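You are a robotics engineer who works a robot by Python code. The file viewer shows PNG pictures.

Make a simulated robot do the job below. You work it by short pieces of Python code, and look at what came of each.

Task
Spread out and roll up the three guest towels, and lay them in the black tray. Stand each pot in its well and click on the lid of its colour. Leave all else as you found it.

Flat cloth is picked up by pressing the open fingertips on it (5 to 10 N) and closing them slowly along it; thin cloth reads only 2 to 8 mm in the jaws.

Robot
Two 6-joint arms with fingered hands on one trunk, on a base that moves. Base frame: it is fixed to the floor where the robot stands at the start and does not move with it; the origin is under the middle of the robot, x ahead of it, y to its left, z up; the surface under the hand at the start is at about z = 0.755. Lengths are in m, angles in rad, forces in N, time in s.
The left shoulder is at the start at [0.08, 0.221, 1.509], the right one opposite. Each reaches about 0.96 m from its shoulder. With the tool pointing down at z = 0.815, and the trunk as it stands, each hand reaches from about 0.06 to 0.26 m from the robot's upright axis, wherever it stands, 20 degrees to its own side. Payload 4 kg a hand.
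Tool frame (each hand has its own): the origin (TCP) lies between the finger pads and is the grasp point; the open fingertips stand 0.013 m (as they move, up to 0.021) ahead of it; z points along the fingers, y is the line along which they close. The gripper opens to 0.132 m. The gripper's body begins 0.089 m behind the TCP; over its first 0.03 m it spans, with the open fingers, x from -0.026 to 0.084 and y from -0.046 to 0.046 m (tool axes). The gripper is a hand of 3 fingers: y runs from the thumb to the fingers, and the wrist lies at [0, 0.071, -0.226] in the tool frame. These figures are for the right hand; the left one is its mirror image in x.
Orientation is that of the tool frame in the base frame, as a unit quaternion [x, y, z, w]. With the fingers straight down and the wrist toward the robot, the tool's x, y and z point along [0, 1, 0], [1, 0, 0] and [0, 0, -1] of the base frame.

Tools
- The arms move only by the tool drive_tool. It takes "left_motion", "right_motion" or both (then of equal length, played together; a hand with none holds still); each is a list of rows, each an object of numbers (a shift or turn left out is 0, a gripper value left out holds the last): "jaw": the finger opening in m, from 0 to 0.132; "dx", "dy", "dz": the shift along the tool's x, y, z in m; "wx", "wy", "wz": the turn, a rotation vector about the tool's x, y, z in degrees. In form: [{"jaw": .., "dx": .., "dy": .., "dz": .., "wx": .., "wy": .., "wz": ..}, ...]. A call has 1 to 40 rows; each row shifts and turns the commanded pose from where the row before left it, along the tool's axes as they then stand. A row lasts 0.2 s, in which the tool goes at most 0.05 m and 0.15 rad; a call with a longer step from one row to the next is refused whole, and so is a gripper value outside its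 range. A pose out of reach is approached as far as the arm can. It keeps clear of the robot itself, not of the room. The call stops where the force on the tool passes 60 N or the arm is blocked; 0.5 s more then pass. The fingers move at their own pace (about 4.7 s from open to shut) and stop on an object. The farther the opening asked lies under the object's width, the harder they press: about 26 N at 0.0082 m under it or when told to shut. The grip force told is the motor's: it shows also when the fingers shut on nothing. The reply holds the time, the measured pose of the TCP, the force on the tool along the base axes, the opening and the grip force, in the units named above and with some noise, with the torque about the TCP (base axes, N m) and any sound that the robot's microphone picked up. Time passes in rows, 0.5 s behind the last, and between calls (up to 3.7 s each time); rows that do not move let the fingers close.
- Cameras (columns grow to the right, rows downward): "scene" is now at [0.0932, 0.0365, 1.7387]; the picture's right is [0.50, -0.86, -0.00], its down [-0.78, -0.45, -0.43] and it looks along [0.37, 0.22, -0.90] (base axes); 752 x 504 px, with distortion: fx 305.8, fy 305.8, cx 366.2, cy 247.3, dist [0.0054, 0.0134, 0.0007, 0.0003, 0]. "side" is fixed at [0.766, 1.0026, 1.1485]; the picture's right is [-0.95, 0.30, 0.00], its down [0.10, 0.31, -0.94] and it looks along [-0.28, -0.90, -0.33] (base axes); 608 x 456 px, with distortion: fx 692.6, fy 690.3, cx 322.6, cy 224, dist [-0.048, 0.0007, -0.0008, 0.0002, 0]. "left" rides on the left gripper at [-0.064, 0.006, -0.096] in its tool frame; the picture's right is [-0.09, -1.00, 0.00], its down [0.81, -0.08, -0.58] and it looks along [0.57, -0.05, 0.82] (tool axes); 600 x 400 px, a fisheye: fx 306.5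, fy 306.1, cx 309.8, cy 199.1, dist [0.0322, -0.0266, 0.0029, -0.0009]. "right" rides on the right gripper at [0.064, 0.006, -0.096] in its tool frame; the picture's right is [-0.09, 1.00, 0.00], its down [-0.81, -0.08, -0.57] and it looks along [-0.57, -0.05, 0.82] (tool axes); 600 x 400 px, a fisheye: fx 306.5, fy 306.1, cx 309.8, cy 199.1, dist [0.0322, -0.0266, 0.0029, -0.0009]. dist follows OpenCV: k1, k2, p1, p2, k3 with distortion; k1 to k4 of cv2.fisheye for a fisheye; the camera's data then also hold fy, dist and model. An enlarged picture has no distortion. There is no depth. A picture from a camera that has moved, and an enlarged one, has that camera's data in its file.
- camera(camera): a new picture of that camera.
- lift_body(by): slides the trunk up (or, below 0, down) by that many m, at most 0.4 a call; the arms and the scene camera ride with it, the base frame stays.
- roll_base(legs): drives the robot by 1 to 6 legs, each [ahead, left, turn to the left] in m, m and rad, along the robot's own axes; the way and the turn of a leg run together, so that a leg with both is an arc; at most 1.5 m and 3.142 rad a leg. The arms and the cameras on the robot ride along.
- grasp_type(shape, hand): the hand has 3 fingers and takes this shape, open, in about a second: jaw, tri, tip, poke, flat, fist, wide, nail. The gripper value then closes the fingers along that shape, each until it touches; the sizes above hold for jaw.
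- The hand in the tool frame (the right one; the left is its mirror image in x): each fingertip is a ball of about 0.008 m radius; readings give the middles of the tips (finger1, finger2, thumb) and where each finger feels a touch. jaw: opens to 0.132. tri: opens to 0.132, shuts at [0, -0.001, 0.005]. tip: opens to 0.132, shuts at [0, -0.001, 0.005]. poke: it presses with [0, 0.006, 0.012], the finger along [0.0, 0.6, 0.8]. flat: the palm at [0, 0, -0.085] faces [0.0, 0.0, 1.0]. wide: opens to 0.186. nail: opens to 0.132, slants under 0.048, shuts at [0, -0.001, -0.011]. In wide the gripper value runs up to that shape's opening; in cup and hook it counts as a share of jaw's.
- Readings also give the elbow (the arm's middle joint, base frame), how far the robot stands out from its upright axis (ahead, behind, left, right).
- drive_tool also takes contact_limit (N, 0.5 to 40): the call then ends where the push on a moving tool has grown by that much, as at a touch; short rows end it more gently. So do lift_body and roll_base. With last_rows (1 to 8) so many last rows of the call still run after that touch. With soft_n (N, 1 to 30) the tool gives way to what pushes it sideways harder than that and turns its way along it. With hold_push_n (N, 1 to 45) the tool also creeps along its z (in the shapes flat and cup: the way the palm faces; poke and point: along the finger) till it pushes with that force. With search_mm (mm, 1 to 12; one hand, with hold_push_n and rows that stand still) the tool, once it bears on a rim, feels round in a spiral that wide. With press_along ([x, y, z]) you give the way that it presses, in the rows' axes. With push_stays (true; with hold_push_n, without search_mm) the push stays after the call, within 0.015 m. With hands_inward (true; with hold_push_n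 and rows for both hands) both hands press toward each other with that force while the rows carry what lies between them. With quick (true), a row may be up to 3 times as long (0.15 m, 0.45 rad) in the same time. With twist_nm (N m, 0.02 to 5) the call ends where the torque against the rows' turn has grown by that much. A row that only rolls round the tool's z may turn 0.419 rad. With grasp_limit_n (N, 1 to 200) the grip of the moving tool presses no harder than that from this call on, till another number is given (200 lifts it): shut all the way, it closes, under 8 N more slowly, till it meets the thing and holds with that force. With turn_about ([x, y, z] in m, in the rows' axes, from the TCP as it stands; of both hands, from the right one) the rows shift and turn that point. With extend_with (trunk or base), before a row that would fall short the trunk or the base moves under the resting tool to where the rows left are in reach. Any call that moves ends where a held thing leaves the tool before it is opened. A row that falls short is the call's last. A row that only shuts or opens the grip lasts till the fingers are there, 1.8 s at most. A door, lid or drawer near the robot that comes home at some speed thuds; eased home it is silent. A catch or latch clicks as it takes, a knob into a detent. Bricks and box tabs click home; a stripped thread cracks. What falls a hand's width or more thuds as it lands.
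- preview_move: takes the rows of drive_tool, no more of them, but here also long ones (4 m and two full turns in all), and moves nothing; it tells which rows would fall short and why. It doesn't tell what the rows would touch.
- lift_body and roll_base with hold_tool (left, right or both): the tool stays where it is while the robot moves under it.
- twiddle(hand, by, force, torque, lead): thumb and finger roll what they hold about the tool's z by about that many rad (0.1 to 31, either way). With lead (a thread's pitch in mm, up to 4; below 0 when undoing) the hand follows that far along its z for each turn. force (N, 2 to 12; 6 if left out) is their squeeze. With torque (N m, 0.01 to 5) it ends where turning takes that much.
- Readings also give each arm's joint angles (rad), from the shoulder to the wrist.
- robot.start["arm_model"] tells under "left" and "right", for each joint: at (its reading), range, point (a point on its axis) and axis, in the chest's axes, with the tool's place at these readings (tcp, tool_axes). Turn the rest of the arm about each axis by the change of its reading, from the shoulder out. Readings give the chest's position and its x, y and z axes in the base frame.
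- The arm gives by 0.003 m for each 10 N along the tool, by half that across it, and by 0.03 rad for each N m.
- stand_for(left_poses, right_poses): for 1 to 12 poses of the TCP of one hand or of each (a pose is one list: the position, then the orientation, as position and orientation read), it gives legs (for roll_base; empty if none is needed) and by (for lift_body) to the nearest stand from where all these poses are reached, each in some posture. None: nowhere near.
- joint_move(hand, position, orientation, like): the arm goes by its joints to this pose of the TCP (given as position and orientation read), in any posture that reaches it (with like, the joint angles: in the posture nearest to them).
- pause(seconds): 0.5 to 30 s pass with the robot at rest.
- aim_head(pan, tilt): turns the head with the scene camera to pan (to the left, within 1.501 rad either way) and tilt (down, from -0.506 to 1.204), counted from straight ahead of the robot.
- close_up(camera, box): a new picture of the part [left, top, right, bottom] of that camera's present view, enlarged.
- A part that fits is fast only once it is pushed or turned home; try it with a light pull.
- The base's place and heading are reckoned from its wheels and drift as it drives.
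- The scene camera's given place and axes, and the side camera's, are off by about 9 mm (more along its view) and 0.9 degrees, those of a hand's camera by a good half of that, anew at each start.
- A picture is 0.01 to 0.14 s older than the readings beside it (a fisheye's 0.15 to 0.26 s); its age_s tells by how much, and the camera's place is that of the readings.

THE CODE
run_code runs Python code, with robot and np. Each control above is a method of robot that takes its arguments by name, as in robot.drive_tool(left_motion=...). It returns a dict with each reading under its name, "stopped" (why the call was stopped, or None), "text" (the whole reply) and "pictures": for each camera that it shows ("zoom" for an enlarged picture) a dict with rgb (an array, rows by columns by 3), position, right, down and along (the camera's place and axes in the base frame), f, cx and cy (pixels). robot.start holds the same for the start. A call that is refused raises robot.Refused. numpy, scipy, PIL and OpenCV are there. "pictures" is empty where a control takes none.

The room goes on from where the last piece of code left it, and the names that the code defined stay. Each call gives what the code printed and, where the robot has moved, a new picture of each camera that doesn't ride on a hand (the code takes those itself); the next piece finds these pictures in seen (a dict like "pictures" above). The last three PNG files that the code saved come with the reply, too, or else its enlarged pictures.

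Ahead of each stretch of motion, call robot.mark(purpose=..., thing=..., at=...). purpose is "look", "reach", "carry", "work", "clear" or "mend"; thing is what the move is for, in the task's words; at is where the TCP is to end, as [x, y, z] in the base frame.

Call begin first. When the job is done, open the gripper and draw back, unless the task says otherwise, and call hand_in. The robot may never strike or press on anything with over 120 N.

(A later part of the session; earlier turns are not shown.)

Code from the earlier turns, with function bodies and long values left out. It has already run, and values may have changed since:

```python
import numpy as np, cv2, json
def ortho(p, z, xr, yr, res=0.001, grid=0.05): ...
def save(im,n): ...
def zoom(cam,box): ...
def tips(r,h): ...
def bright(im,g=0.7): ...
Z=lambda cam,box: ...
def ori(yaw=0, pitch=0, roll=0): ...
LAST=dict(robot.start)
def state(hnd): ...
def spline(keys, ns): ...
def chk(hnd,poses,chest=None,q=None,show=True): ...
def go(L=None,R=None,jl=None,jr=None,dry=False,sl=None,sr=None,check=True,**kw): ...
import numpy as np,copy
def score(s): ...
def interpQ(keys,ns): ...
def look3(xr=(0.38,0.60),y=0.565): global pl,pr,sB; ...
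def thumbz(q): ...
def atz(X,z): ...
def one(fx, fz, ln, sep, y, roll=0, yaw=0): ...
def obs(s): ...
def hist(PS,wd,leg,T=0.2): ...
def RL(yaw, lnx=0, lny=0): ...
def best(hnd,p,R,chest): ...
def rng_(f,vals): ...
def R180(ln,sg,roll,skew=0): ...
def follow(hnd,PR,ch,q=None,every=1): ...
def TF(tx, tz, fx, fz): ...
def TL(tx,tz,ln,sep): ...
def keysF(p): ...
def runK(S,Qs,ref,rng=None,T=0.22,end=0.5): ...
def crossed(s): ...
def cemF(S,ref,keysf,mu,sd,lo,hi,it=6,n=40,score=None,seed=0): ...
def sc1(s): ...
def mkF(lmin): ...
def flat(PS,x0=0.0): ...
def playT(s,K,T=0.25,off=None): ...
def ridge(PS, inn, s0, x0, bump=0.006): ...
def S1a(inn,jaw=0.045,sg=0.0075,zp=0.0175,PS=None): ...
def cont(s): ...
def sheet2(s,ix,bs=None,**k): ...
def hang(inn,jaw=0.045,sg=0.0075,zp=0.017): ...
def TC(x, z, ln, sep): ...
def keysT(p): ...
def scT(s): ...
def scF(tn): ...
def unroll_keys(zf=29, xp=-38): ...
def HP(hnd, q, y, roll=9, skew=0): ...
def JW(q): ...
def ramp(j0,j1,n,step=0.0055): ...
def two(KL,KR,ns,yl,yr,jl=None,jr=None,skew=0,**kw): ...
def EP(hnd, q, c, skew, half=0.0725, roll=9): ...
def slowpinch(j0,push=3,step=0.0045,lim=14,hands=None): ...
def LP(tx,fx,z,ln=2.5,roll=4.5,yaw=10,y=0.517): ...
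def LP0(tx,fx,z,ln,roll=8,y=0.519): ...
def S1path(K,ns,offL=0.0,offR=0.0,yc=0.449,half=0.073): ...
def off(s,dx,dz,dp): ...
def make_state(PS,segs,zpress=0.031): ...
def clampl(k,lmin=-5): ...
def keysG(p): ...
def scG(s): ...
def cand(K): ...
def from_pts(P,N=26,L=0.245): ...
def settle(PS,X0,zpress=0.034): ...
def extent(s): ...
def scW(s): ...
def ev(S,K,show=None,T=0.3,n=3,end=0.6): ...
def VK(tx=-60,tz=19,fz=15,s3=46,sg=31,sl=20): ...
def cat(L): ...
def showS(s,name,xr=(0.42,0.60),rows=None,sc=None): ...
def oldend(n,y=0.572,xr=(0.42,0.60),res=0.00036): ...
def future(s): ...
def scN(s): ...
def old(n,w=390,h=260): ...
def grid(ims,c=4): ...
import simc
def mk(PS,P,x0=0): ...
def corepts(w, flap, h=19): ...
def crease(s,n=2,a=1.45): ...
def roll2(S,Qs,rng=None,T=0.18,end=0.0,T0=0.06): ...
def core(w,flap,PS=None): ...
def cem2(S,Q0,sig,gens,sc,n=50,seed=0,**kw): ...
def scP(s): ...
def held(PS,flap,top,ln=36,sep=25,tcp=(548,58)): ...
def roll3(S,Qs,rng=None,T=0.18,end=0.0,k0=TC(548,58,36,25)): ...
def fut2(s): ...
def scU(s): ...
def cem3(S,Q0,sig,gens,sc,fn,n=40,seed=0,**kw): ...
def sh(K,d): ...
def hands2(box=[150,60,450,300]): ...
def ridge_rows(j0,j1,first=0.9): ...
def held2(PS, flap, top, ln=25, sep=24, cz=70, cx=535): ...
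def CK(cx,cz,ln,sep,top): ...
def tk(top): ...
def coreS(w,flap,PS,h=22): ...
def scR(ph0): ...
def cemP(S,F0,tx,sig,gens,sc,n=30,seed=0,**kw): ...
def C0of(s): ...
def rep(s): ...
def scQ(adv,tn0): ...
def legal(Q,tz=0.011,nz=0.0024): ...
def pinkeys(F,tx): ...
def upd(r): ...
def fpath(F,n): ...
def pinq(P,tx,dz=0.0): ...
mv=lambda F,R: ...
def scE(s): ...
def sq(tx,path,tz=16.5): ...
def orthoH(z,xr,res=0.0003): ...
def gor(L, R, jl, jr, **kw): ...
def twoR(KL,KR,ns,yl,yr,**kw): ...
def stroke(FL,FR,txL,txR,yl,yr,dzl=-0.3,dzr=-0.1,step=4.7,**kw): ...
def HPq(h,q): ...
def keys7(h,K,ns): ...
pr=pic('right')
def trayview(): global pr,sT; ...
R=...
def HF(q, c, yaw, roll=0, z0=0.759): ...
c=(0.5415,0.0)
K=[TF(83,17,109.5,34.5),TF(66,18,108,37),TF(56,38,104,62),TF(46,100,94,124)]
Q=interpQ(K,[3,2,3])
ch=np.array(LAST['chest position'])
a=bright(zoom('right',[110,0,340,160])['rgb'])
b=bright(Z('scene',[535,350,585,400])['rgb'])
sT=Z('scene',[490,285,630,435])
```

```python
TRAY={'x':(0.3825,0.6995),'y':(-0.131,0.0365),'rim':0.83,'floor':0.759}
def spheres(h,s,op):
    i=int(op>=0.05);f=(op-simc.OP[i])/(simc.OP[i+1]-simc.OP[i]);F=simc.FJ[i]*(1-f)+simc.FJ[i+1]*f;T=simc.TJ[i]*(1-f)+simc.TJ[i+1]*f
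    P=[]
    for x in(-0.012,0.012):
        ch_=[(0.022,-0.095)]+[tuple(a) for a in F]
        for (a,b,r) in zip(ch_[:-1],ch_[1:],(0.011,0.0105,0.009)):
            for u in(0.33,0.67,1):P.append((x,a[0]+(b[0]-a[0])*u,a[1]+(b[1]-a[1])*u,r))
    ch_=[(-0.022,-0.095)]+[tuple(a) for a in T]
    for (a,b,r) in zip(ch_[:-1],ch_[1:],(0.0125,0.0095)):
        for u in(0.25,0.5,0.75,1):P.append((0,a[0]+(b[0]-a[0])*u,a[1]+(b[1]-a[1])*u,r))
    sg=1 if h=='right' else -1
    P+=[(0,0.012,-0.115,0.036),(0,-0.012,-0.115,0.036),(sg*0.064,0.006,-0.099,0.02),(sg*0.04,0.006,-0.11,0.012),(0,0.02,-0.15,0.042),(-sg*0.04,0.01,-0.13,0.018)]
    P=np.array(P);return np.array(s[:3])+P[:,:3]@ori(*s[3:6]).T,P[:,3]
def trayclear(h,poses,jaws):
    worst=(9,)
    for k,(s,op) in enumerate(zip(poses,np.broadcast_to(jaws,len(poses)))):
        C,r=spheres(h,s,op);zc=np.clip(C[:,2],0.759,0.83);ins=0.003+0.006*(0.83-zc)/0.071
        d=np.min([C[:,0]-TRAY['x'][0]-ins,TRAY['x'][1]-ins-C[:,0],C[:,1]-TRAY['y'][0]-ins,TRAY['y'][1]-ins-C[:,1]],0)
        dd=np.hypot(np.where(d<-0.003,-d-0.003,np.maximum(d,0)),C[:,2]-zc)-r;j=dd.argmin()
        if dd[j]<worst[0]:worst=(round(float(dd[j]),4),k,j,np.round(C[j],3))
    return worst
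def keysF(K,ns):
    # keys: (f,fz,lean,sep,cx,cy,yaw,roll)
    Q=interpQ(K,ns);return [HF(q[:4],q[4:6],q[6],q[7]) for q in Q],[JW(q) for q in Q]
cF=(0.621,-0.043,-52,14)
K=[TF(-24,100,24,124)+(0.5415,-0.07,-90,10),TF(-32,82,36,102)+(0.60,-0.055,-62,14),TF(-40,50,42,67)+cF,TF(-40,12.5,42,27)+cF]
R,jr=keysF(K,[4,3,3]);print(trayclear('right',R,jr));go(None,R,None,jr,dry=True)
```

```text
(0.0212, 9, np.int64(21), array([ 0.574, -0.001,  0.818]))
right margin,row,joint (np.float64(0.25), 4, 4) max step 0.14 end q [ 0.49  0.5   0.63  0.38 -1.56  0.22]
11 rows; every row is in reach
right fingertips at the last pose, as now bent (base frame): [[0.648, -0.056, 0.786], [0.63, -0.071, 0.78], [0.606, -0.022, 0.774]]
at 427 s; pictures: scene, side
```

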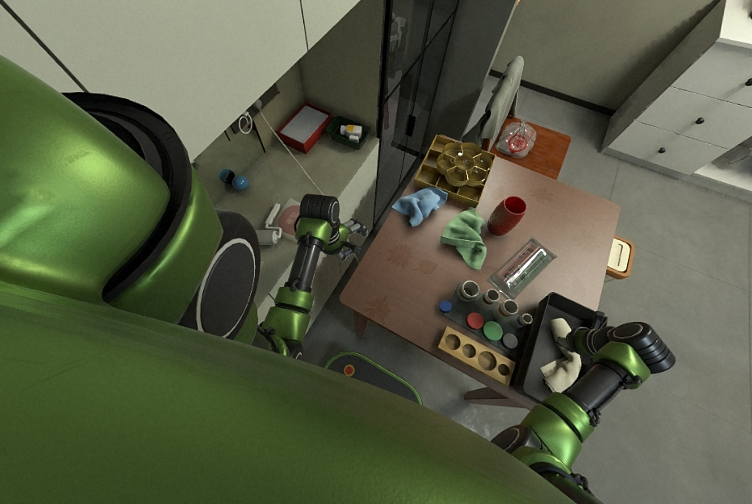

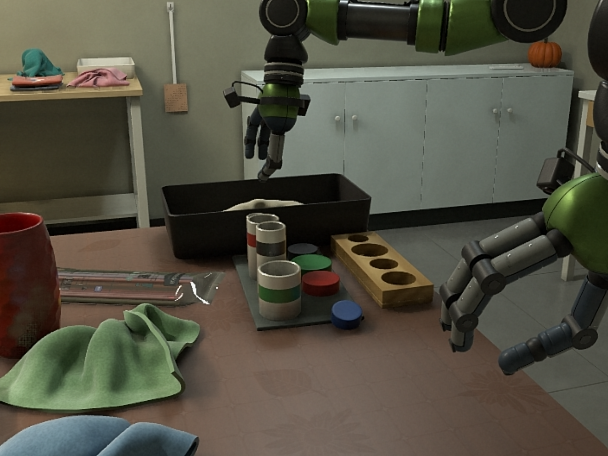

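```python
robot.mark(purpose='mend',thing='beige guest towel',at=[0.621,-0.043,0.783])
go(None,R,None,jr);trayview()
```

```text
t 429.5 stopped None
  right [ 0.6218 -0.0437  0.7829] [-52.4 -10.   14. ] jaw 0.0663 grip 0.0 F [0.2, 0.0, 0.4]
at 429 s; pictures: scene, side, h1.png, t1.png
```

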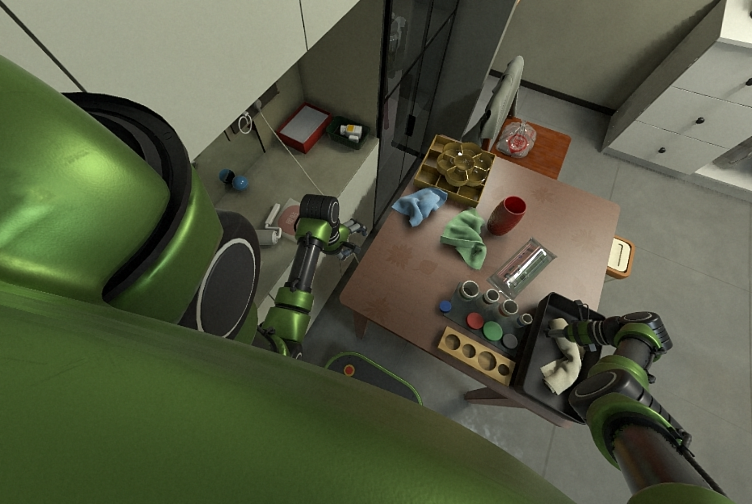

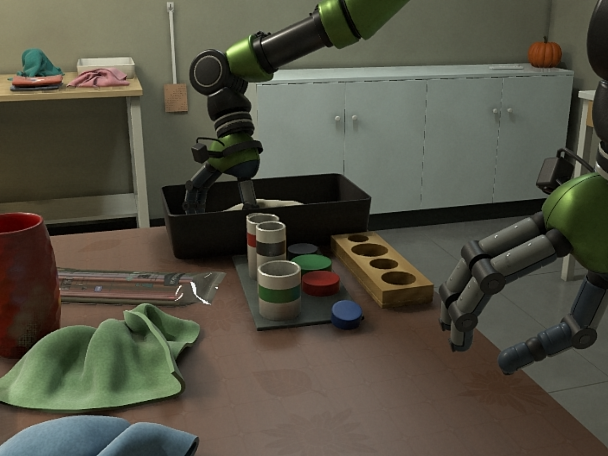

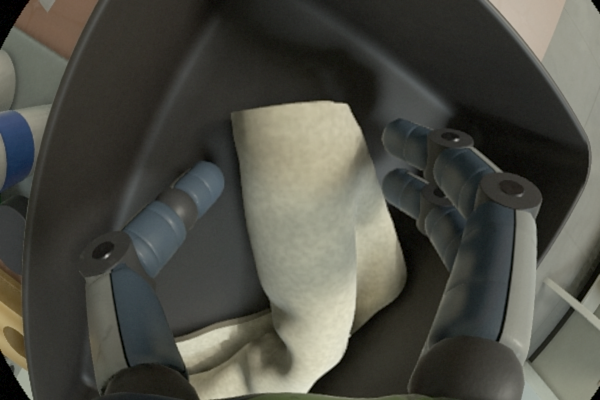

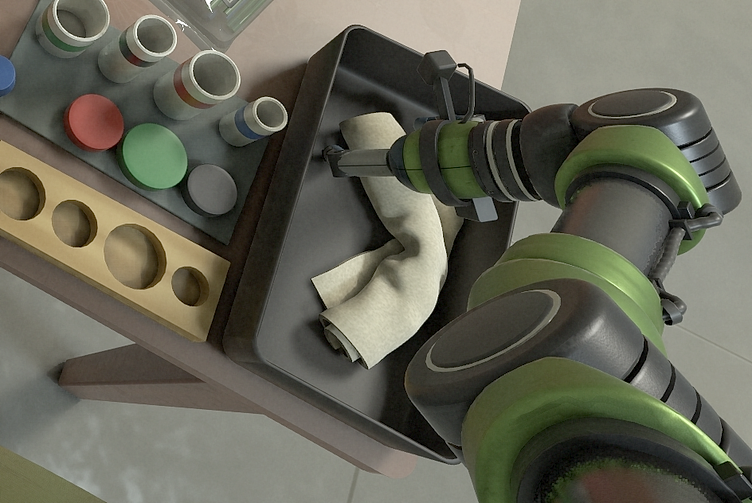

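```python
robot.mark(purpose='mend',thing='beige guest towel',at=[0.648,-0.09,0.788])
cF=(0.621,-0.043,-52,14)
K=[TF(-40,12.5,42,27)+cF,TF(-17,15,19,24)+cF]
R,jr=keysF(K,[8]);go(None,R,None,jr,grasp_limit_n=5)
s0=state('right')
R=spline([s0,np.r_[0.629,-0.048,0.797,-58,-18,14],np.r_[0.644,-0.07,0.796,-76,-27,12],np.r_[0.648,-0.090,0.788,-88,-33,10]],[2,3,3]);print(trayclear('right',R,0.02))
go(None,R,None,0.018);trayview()
```

```text
t 431.6 stopped None
  right [ 0.6217 -0.0432  0.7831] [-52.  -14.1  14.2] jaw 0.0229 grip 5.1 F [-0.1, 0.2, 0.7]
(0.0016, 7, np.int64(5), array([ 0.635, -0.114,  0.813]))
t 434.0 stopped None
  right [ 0.6479 -0.0897  0.7871] [-88.  -32.9   9.9] jaw 0.0164 grip 0.9 F [-0.7, 0.7, 1.1]
at 435 s; pictures: scene, side, h1.png, t1.png
```

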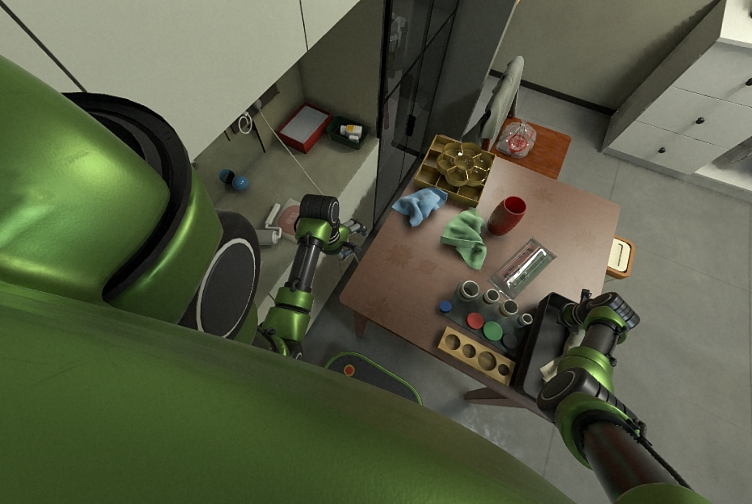

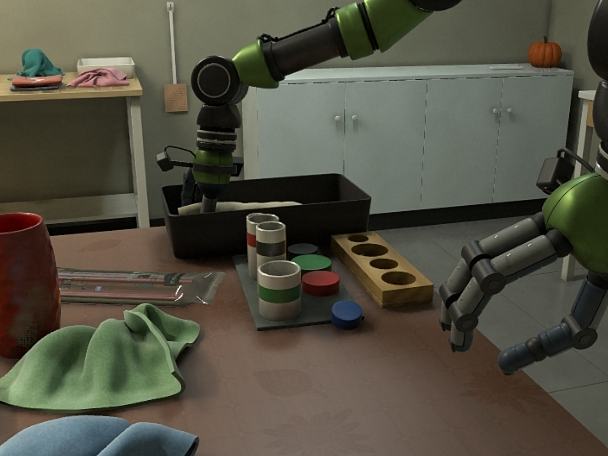

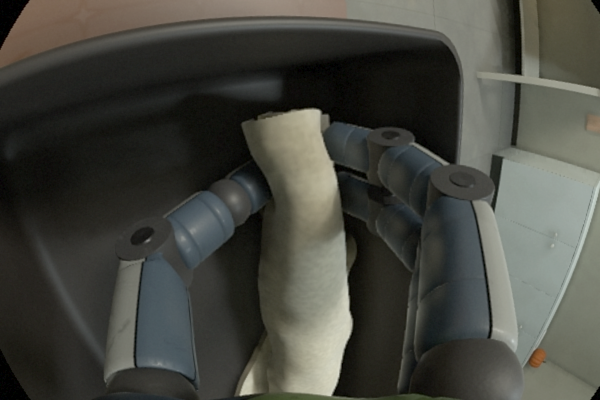

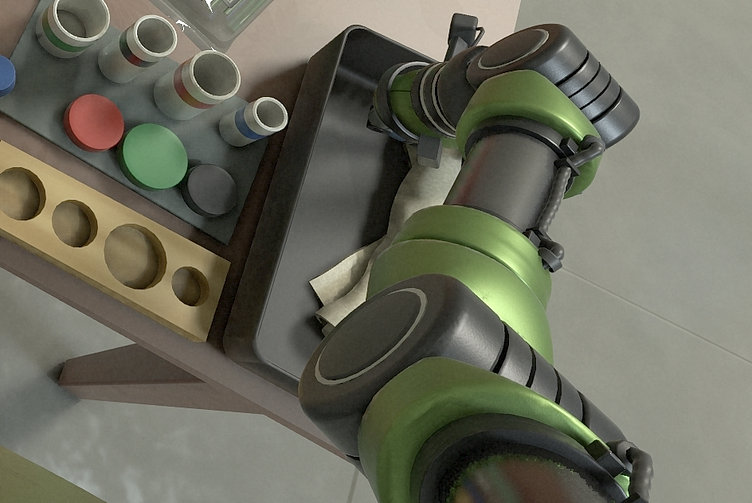

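```python
robot.mark(purpose='mend',thing='beige guest towel',at=[0.478,-0.06,0.84])
c1=(0.648,0.0,-88,10);cN=(0.478,-0.064,-116,6)
print(tips(LAST,'right'))
K=[TF(78,16,106,34)+c1,TF(63,17,105,37)+c1,TF(56,40,102,63)+c1,TF(-30,75,24,98)+(0.61,-0.07,-92,10),TF(-45,68,34,84)+(0.51,-0.062,-110,8),TF(-48,56,38,68)+cN]
K=[k[:4]+k[4:] for k in K]
# the same poses, all measured from the hand's own line
def reb(k,c):
    s=HF(k[:4],k[4:6],k[6],k[7]);return s
P=[reb(k,None) for k in K];ns=[3,2,3,3,2]
R=spline([state('right')]+P[1:],ns);jr=list(np.interp(np.arange(1,14),np.r_[0,np.cumsum(ns)],[JW(k) for k in K]))
print(trayclear('right',R,jr));go(None,R,None,jr)
trayview();save(np.hstack([bright(ortho(pr,0.78,(0.38,0.72),(-0.15,0.05),0.0005,0.02)),bright(ortho(sT,0.78,(0.38,0.72),(-0.15,0.05),0.0005,0.02))]),'o1.png')
```

```text
[[ 0.6609 -0.1055  0.7945]
 [ 0.6377 -0.1088  0.7901]
 [ 0.648  -0.0782  0.7761]]
(0.002, 1, np.int64(5), array([ 0.638, -0.114,  0.812]))
t 437.9 stopped None
  right [ 0.4802 -0.0595  0.8264] [-115.9   -7.9    5.8] jaw 0.0691 grip 0.1 F [0.0, 0.2, 1.0]
at 438 s; pictures: scene, side, h1.png, t1.png, o1.png
```

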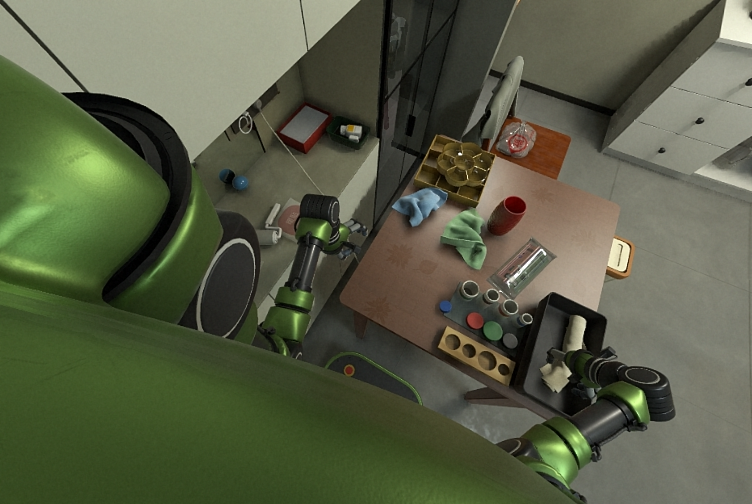

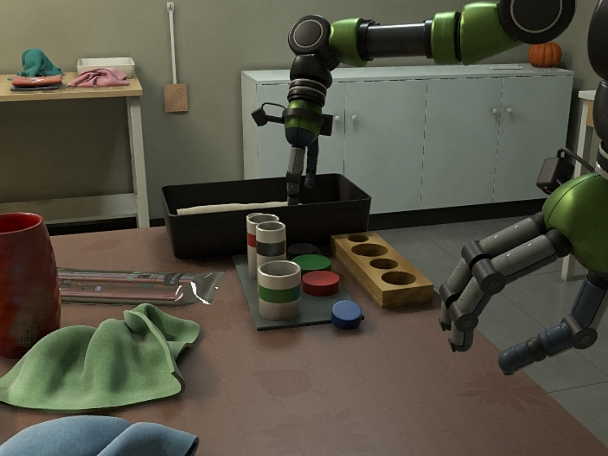

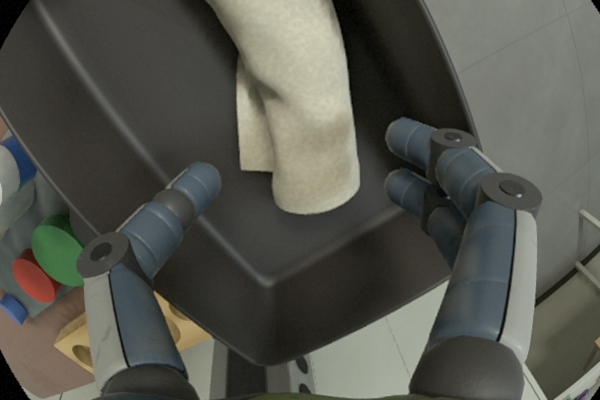

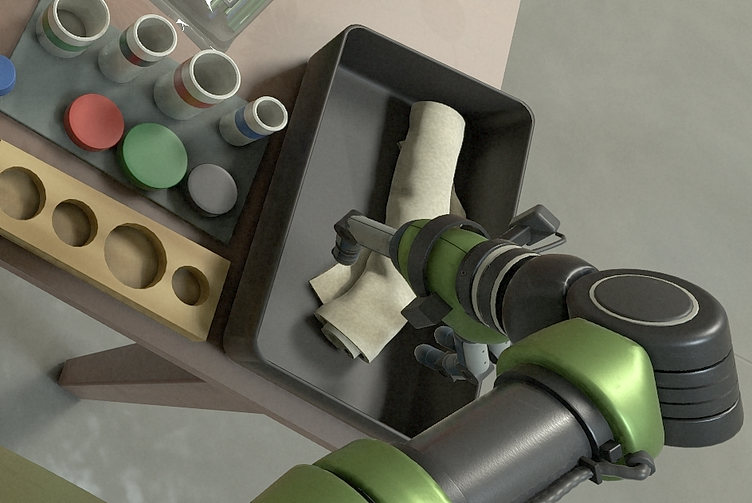

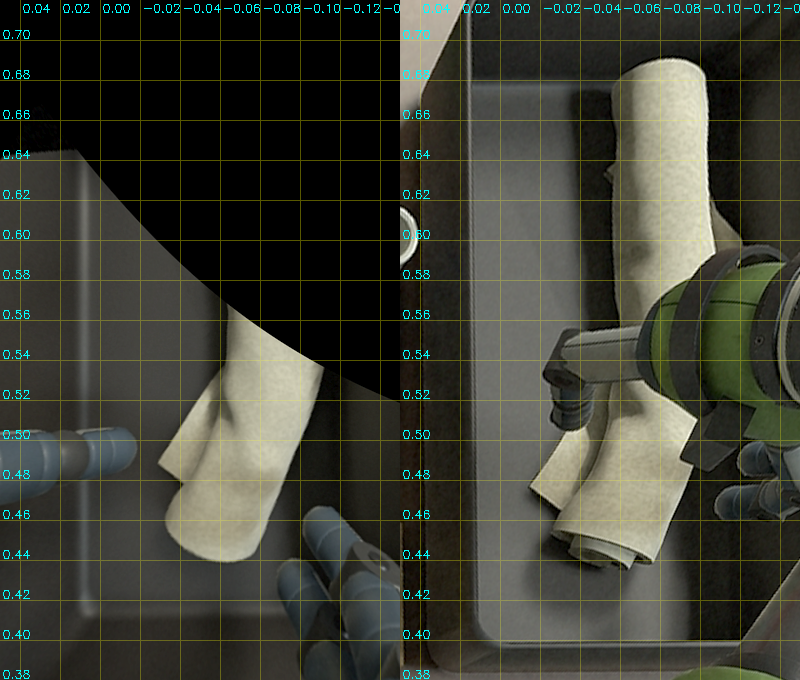

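```python
import inspect
trayview()
print(LAST['text'])
```

```text
t: 437.9
left_position: [0.5201, 0.6192, 0.9051]
left_orientation: [0.695, 0.639, 0.136, 0.3]
left_ft_force: [0.6, -1.3, -0.2]
left_torque: [0.13, 0.05, 0.05]
left_grip_width: 0.04
left_finger_force: 0.1
left_shape: jaw
left_fingertips: [[-0.0123, 0.0279, 0.0048], [0.0125, 0.0285, 0.0049], [-0.0001, -0.0293, 0.0038]]
left_joint angles: [0.316, -0.195, 0.0, 1.873, 0.157, -1.806, -0.436]
left_elbow: [0.119, 0.57, 1.126]
right_position: [0.4802, -0.0595, 0.8264]
right_orientation: [0.972, -0.22, 0.034, 0.078]
right_ft_force: [0.0, 0.2, 1.0]
right_torque: [-0.02, 0.0, 0.0]
right_grip_width: 0.0691
right_finger_force: 0.1
right_shape: jaw
right_fingertips: [[0.0121, 0.0433, 0.0043], [-0.0122, 0.043, 0.0048], [-0.0005, -0.0444, 0.0042]]
right_joint angles: [0.648, -0.023, 0.0, 1.511, 0.567, -1.531, 1.29]
right_elbow: [0.173, 0.121, 1.125]
right joints allow a turn about the tool's z of: [1.396, -1.222]
trunk travel left (down, up): [-0.753, 0.087]
robot x, y, heading: [0.0703, 0.36, -0.009]
stands out: [0.49, 0.29, 0.37, 0.51]
chest position: [0.0734, 0.3597, 1.5009]
chest axes: [[1.0, -0.0069, -0.0013], [0.0069, 1.0, 0.0004], [0.0013, -0.0004, 1.0]]
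head pan, tilt: [0.527, 1.121]
at 438 s; pictures: h1.png, t1.png
```

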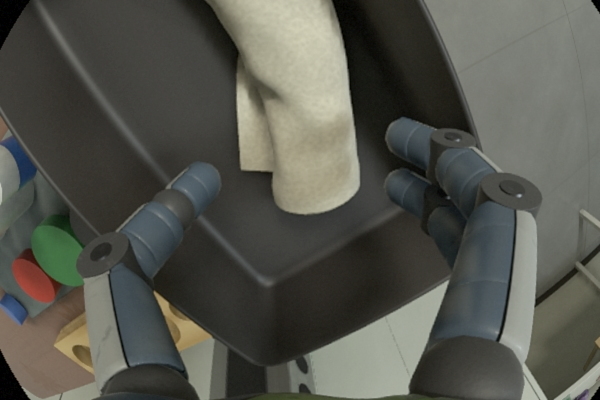

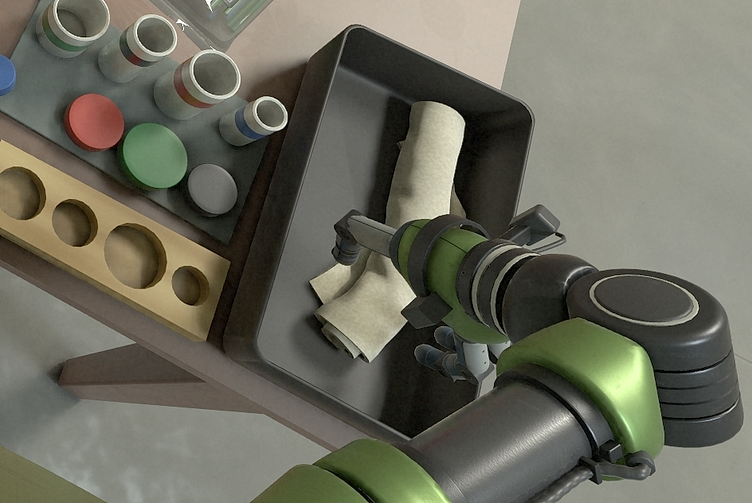

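```python
save(np.hstack([bright(ortho(sT,0.785,(0.37,0.71),(-0.15,0.05),0.0005,0.02)),bright(ortho(pr,0.785,(0.37,0.71),(-0.15,0.05),0.0005,0.02))]),'o1.png')
print(tips(LAST,'right'))
```

```text
[[ 0.4725 -0.1039  0.8293]
 [ 0.4508 -0.0935  0.8263]
 [ 0.4991 -0.0204  0.8161]]
at 438 s; pictures: o1.png
```

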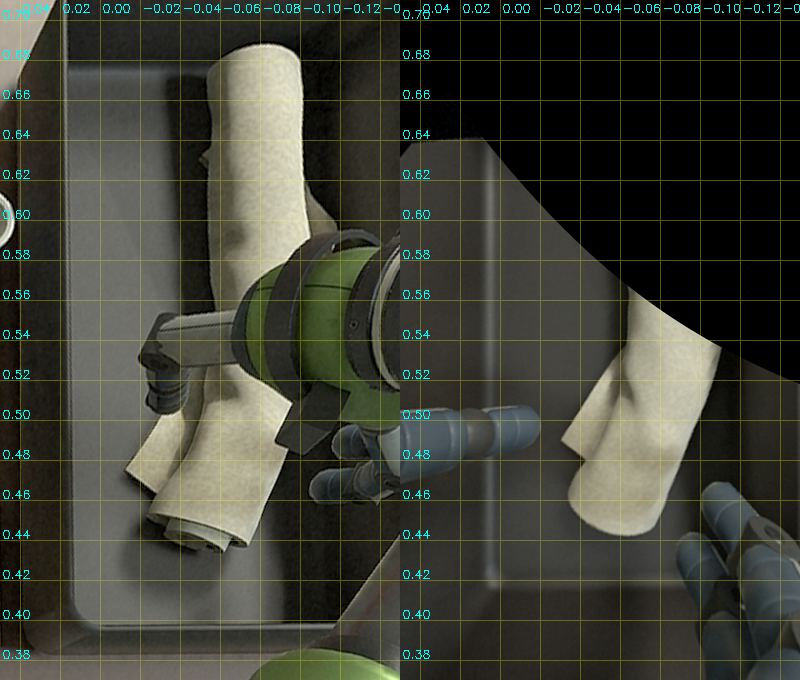

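```python
a=bright(ortho(sT,0.765,(0.41,0.57),(-0.13,0.02),0.0003,0.01));b=bright(ortho(pr,0.765,(0.41,0.57),(-0.13,0.02),0.0003,0.01))
cN=np.array([0.478,-0.064]);n=np.array([np.cos(np.radians(-116)),np.sin(np.radians(-116))])
for im in(a,b):
    for u in(-48,-40,0,38):
        p=cN+n*u/1e3;cv2.circle(im,(int((0.02-p[1])/0.0003),int((0.57-p[0])/0.0003)),5,(255,0,0),-1)
save(np.hstack([a,b]),'o1.png')
```

```text
at 438 s; pictures: o1.png
```

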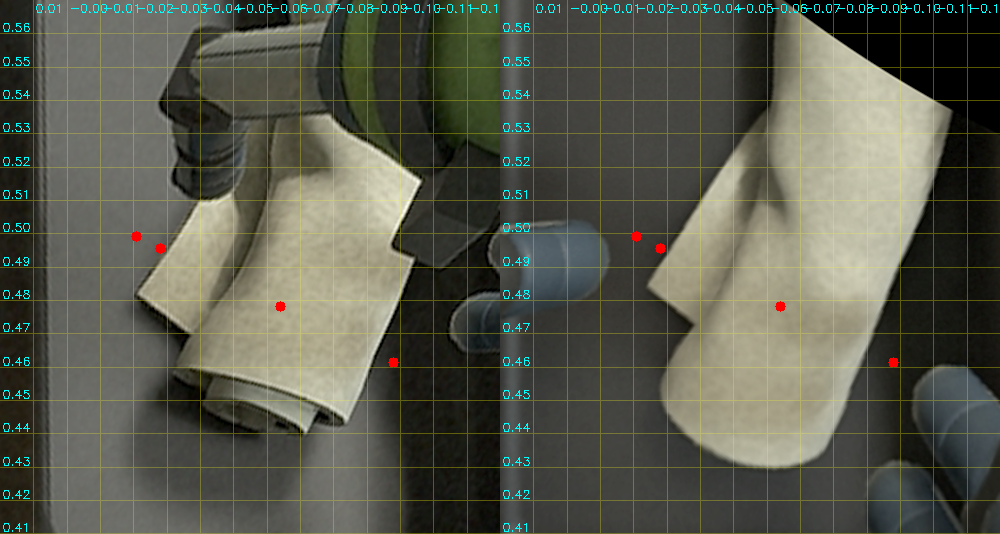

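```python
def curF(c,yaw,z0=0.759,h='right'):
    s=state(h);sep=LAST[h+'_grip_width']*1e3+16.5;l=np.radians(-s[4]);n=np.array([np.cos(np.radians(yaw)),np.sin(np.radians(yaw))])
    u=(s[:2]-c)@n*1e3;return (u+sep/2*np.cos(l)+4.5*np.sin(l),(s[2]-z0)*1e3+sep/2*np.sin(l)-4.5*np.cos(l),-s[4],sep)
cN=np.array([0.478,-0.064]);ex=(cN[0],cN[1],-116,6)
k0=curF(cN,-116);print(k0)
K=[k0+ex,TF(-45,12,38,24)+ex,TF(-45,12,28,24)+ex,TF(-45,12,16,29)+ex,TF(-44,13,4,33)+ex,TF(-38,16,-3,31)+ex]
P,J=keysF(K,[4,2,3,3,3])
print(trayclear('right',P,J));go(None,P,None,J,dry=True)
for p,j in zip(P,J):print(np.round(p,3),round(j,3))
```

```text
(np.float64(38.00449560600825), np.float64(68.78927288129296), np.float64(7.851964429432247), 85.6)
(0.0043, 11, np.int64(21), array([0.511, 0.015, 0.807]))
right margin,row,joint (np.float64(0.53), 0, 4) max step 0.07 end q [ 0.43 -0.02  1.39  0.3  -1.29  1.47]
15 rows; every row is in reach
right fingertips at the last pose, as now bent (base frame): [[0.481, -0.086, 0.8], [0.459, -0.077, 0.797], [0.505, -0.009, 0.765]]
[   0.48    -0.06     0.809 -116.      -7.878    6.   ] 0.069
[   0.48    -0.06     0.795 -116.      -7.952    6.   ] 0.069
[   0.48    -0.06     0.785 -116.      -8.07     6.   ] 0.068
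[   0.48    -0.06     0.781 -116.      -8.227    6.   ] 0.067
[   0.481   -0.059    0.781 -116.      -8.614    6.   ] 0.063
[   0.482   -0.056    0.781 -116.      -9.335    6.   ] 0.057
[   0.483   -0.054    0.782 -116.     -10.836    6.   ] 0.054
[   0.484   -0.052    0.783 -116.     -13.162    6.   ] 0.05
[   0.485   -0.05     0.784 -116.     -15.573    6.   ] 0.047
[   0.486   -0.048    0.785 -116.     -18.301    6.   ] 0.043
[   0.487   -0.046    0.785 -116.     -21.125    6.   ] 0.039
[   0.488   -0.044    0.786 -116.     -22.62     6.   ] 0.036
[   0.488   -0.044    0.787 -116.     -22.928    6.   ] 0.031
[   0.488   -0.044    0.787 -116.     -23.128    6.   ] 0.027
[   0.488   -0.044    0.787 -116.     -23.199    6.   ] 0.022
at 438 s; pictures: scene, side
```

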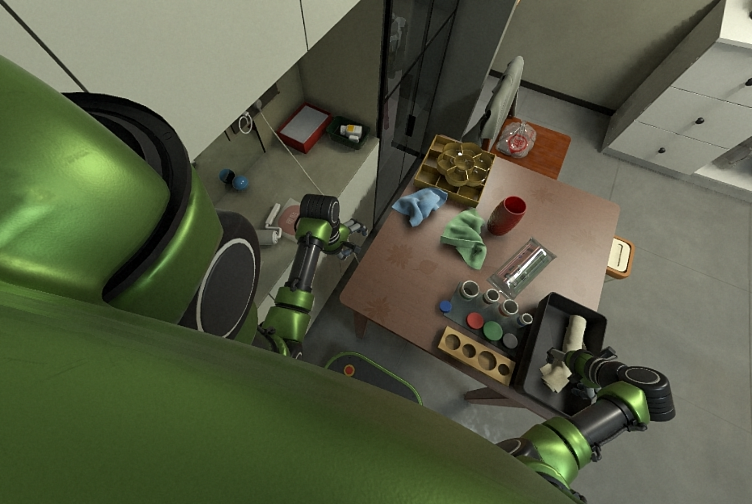

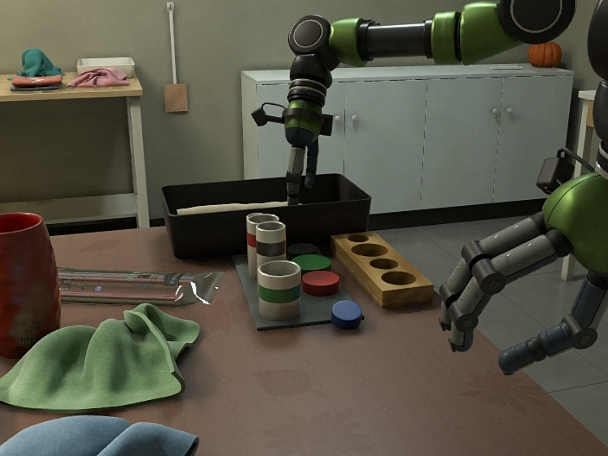

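```python
K=[k0+ex,TF(-45,12,38,24)+ex,TF(-45,12,28,24)+ex,TF(-45,12,16,28)+ex,TF(-43,14,4,30)+ex,TF(-37,17,-3,29)+ex]
P,J=keysF(K,[4,2,3,3,3])
print(trayclear('right',P,J))
robot.mark(purpose='work',thing='beige guest towel',at=[float(v) for v in P[-1][:3]])
r=gor(None,P,None,J)
trayview()
```

```text
(0.0052, 3, np.int64(14), array([ 0.467, -0.11 ,  0.803]))
t 441.5 stopped None
  right [ 0.4873 -0.0443  0.786 ] [-115.9  -19.2    6.1] jaw 0.0239 grip 5.3 F [-0.4, 0.0, 0.8]
at 442 s; pictures: scene, side, h1.png, t1.png
```

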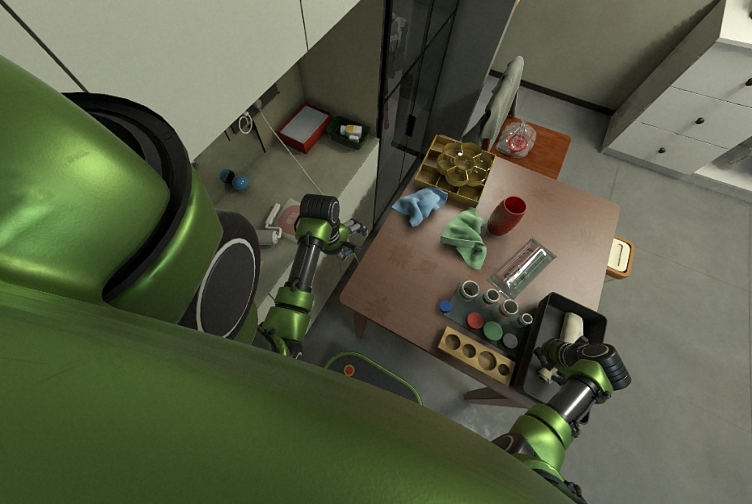

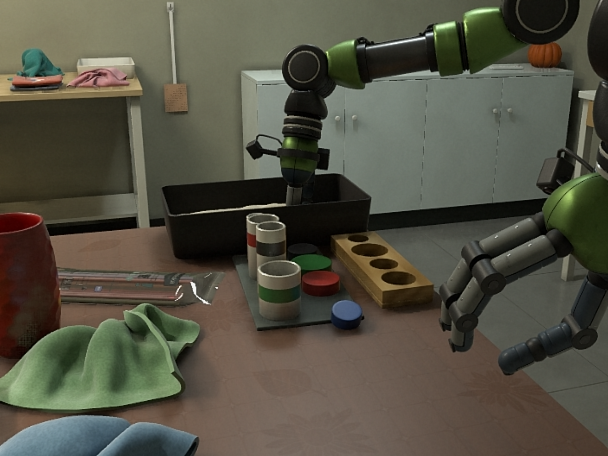

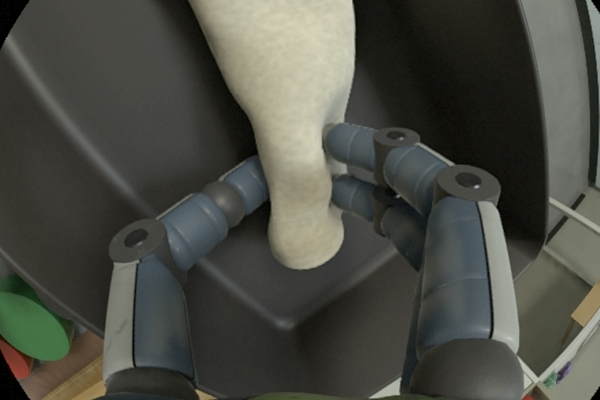

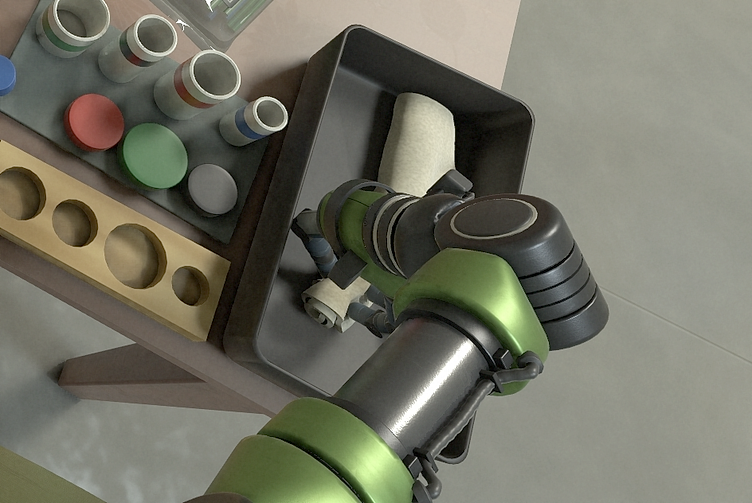

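```python
save(np.hstack([bright(ortho(sT,0.785,(0.37,0.71),(-0.15,0.05),0.0005,0.02)),bright(ortho(pr,0.785,(0.37,0.71),(-0.15,0.05),0.0005,0.02))]),'o1.png')
sD=Z('side',[150,150,390,270]);save(bright(sD['rgb']),'e1.png')
```

```text
at 442 s; pictures: o1.png, e1.png
```

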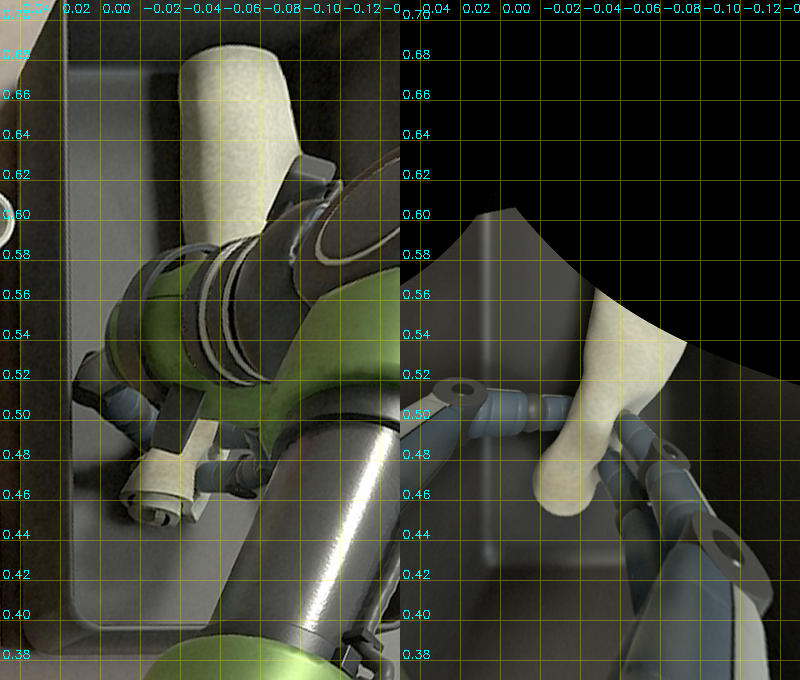

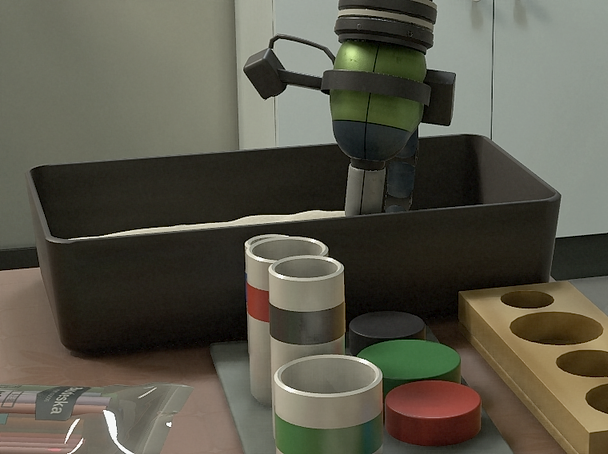

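```python
s=state('right')
keys=[s,[0.481,-0.066,0.790,-104,-25,4],[0.468,-0.092,0.787,-88,-33,0]]
P=spline(keys,[4,5]);print(trayclear('right',P,0.024))
for k in range(len(P)):print(trayclear('right',[P[k]],0.024))
chk('right',P)
```

```text
(-0.0005, 8, np.int64(5), array([ 0.457, -0.117,  0.815]))
(0.0123, 0, np.int64(21), array([0.506, 0.007, 0.811]))
(0.0164, 0, np.int64(21), array([0.502, 0.003, 0.81 ]))
(0.0205, 0, np.int64(21), array([ 0.497, -0.001,  0.81 ]))
(0.0207, 0, np.int64(14), array([ 0.485, -0.095,  0.815]))
(0.0163, 0, np.int64(14), array([ 0.485, -0.1  ,  0.815]))
(0.0121, 0, np.int64(14), array([ 0.484, -0.104,  0.816]))
(0.008, 0, np.int64(14), array([ 0.484, -0.108,  0.816]))
(0.0041, 0, np.int64(14), array([ 0.482, -0.112,  0.816]))
(-0.0005, 0, np.int64(5), array([ 0.457, -0.117,  0.815]))
right margin,row,joint (np.float64(0.59), 7, 4) max step 0.04 end q [ 0.48 -0.02  1.37  0.1  -1.42  1.03]
at 442 s; pictures: none, as the robot has not moved
```

```python
keys=[s,[0.481,-0.066,0.790,-104,-26,4],[0.468,-0.089,0.787,-89,-36,0]]
P=spline(keys,[4,5]);print(trayclear('right',P,0.024))
robot.mark(purpose='carry',thing='beige guest towel',at=[0.468,-0.089,0.787])
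r=gor(None,P,None,None)
trayview()
save(np.hstack([bright(ortho(sT,0.785,(0.37,0.71),(-0.15,0.05),0.0005,0.02)),bright(ortho(pr,0.785,(0.37,0.71),(-0.15,0.05),0.0005,0.02))]),'o1.png')
```

```text
(0.0043, 8, np.int64(5), array([ 0.456, -0.112,  0.816]))
t 444.1 stopped None
  right [ 0.4678 -0.0888  0.7878] [-89.2 -36.5  -0.3] jaw 0.0161 grip 0.4 F [-0.7, 0.4, 0.9]
at 444 s; pictures: scene, side, h1.png, t1.png, o1.png
```

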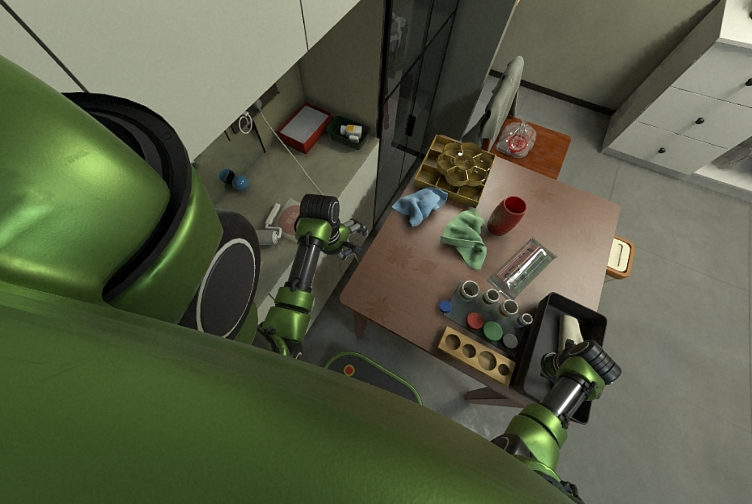

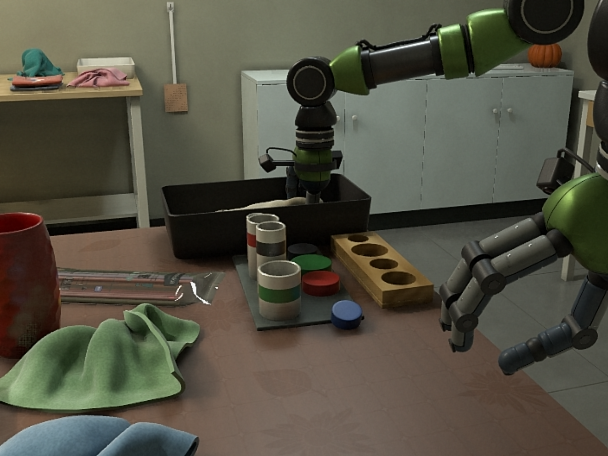

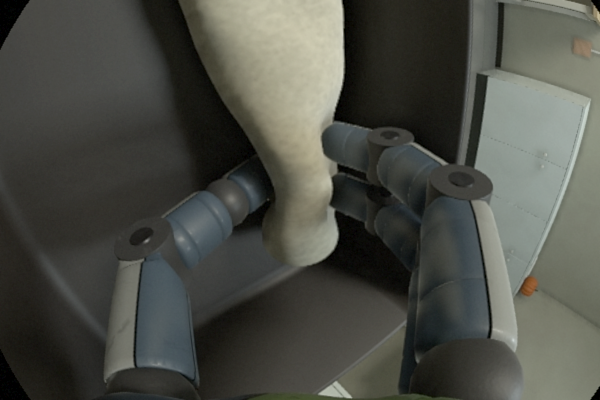

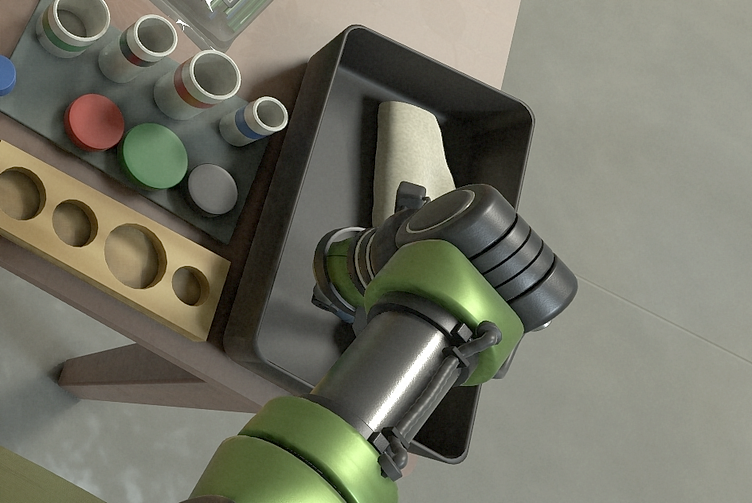

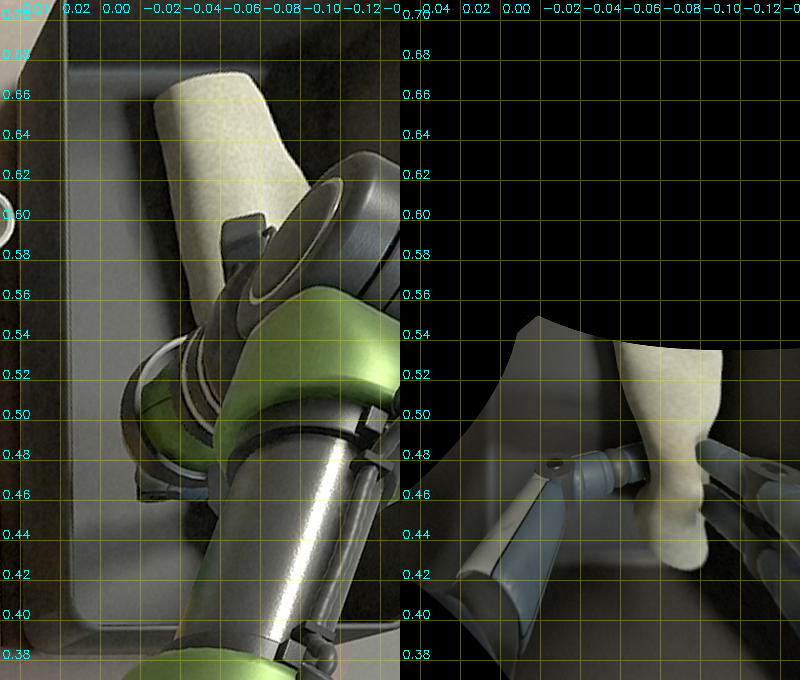

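```python
c=np.array([0.468,-0.089]);ex=(c[0],c[1],-89,0)
k0=curF(c,-89);print(k0)
K=[k0+ex,TF(-23,13,17,41)+ex,TF(-33,16,15,51)+ex,TF(-36,50,13,82)+ex]
P,J=keysF(K,[3,3,3])
P2=spline([P[-1],[0.545,-0.072,0.845,-84,-20,0],[0.612,-0.066,0.838,-80,-10,0]],[4,4]);J2=ramp(J[-1],0.078,8)
print(trayclear('right',P+P2,J+J2));chk('right',P+P2)
robot.mark(purpose='reach',thing='beige guest towel',at=[0.612,-0.066,0.838])
r=gor(None,P+P2,None,J+J2)
trayview()
save(np.hstack([bright(ortho(sT,0.785,(0.37,0.71),(-0.15,0.05),0.0005,0.02)),bright(ortho(pr,0.785,(0.37,0.71),(-0.15,0.05),0.0005,0.02))]),'o1.png')
```

```text
(np.float64(15.579304687440967), np.float64(34.86995372136347), np.float64(36.46985902223056), 32.6)
(0.0065, 1, np.int64(5), array([ 0.456, -0.11 ,  0.818]))
right margin,row,joint (np.float64(0.29), 14, 4) max step 0.13 end q [ 0.46  0.44  0.92  0.41 -1.69  0.91]
t 448.0 stopped None
  right [ 0.6117 -0.0662  0.8379] [-80.   -9.9   0.1] jaw 0.0787 grip 0.1 F [-0.8, -0.1, 0.8]
at 448 s; pictures: scene, side, h1.png, t1.png, o1.png
```

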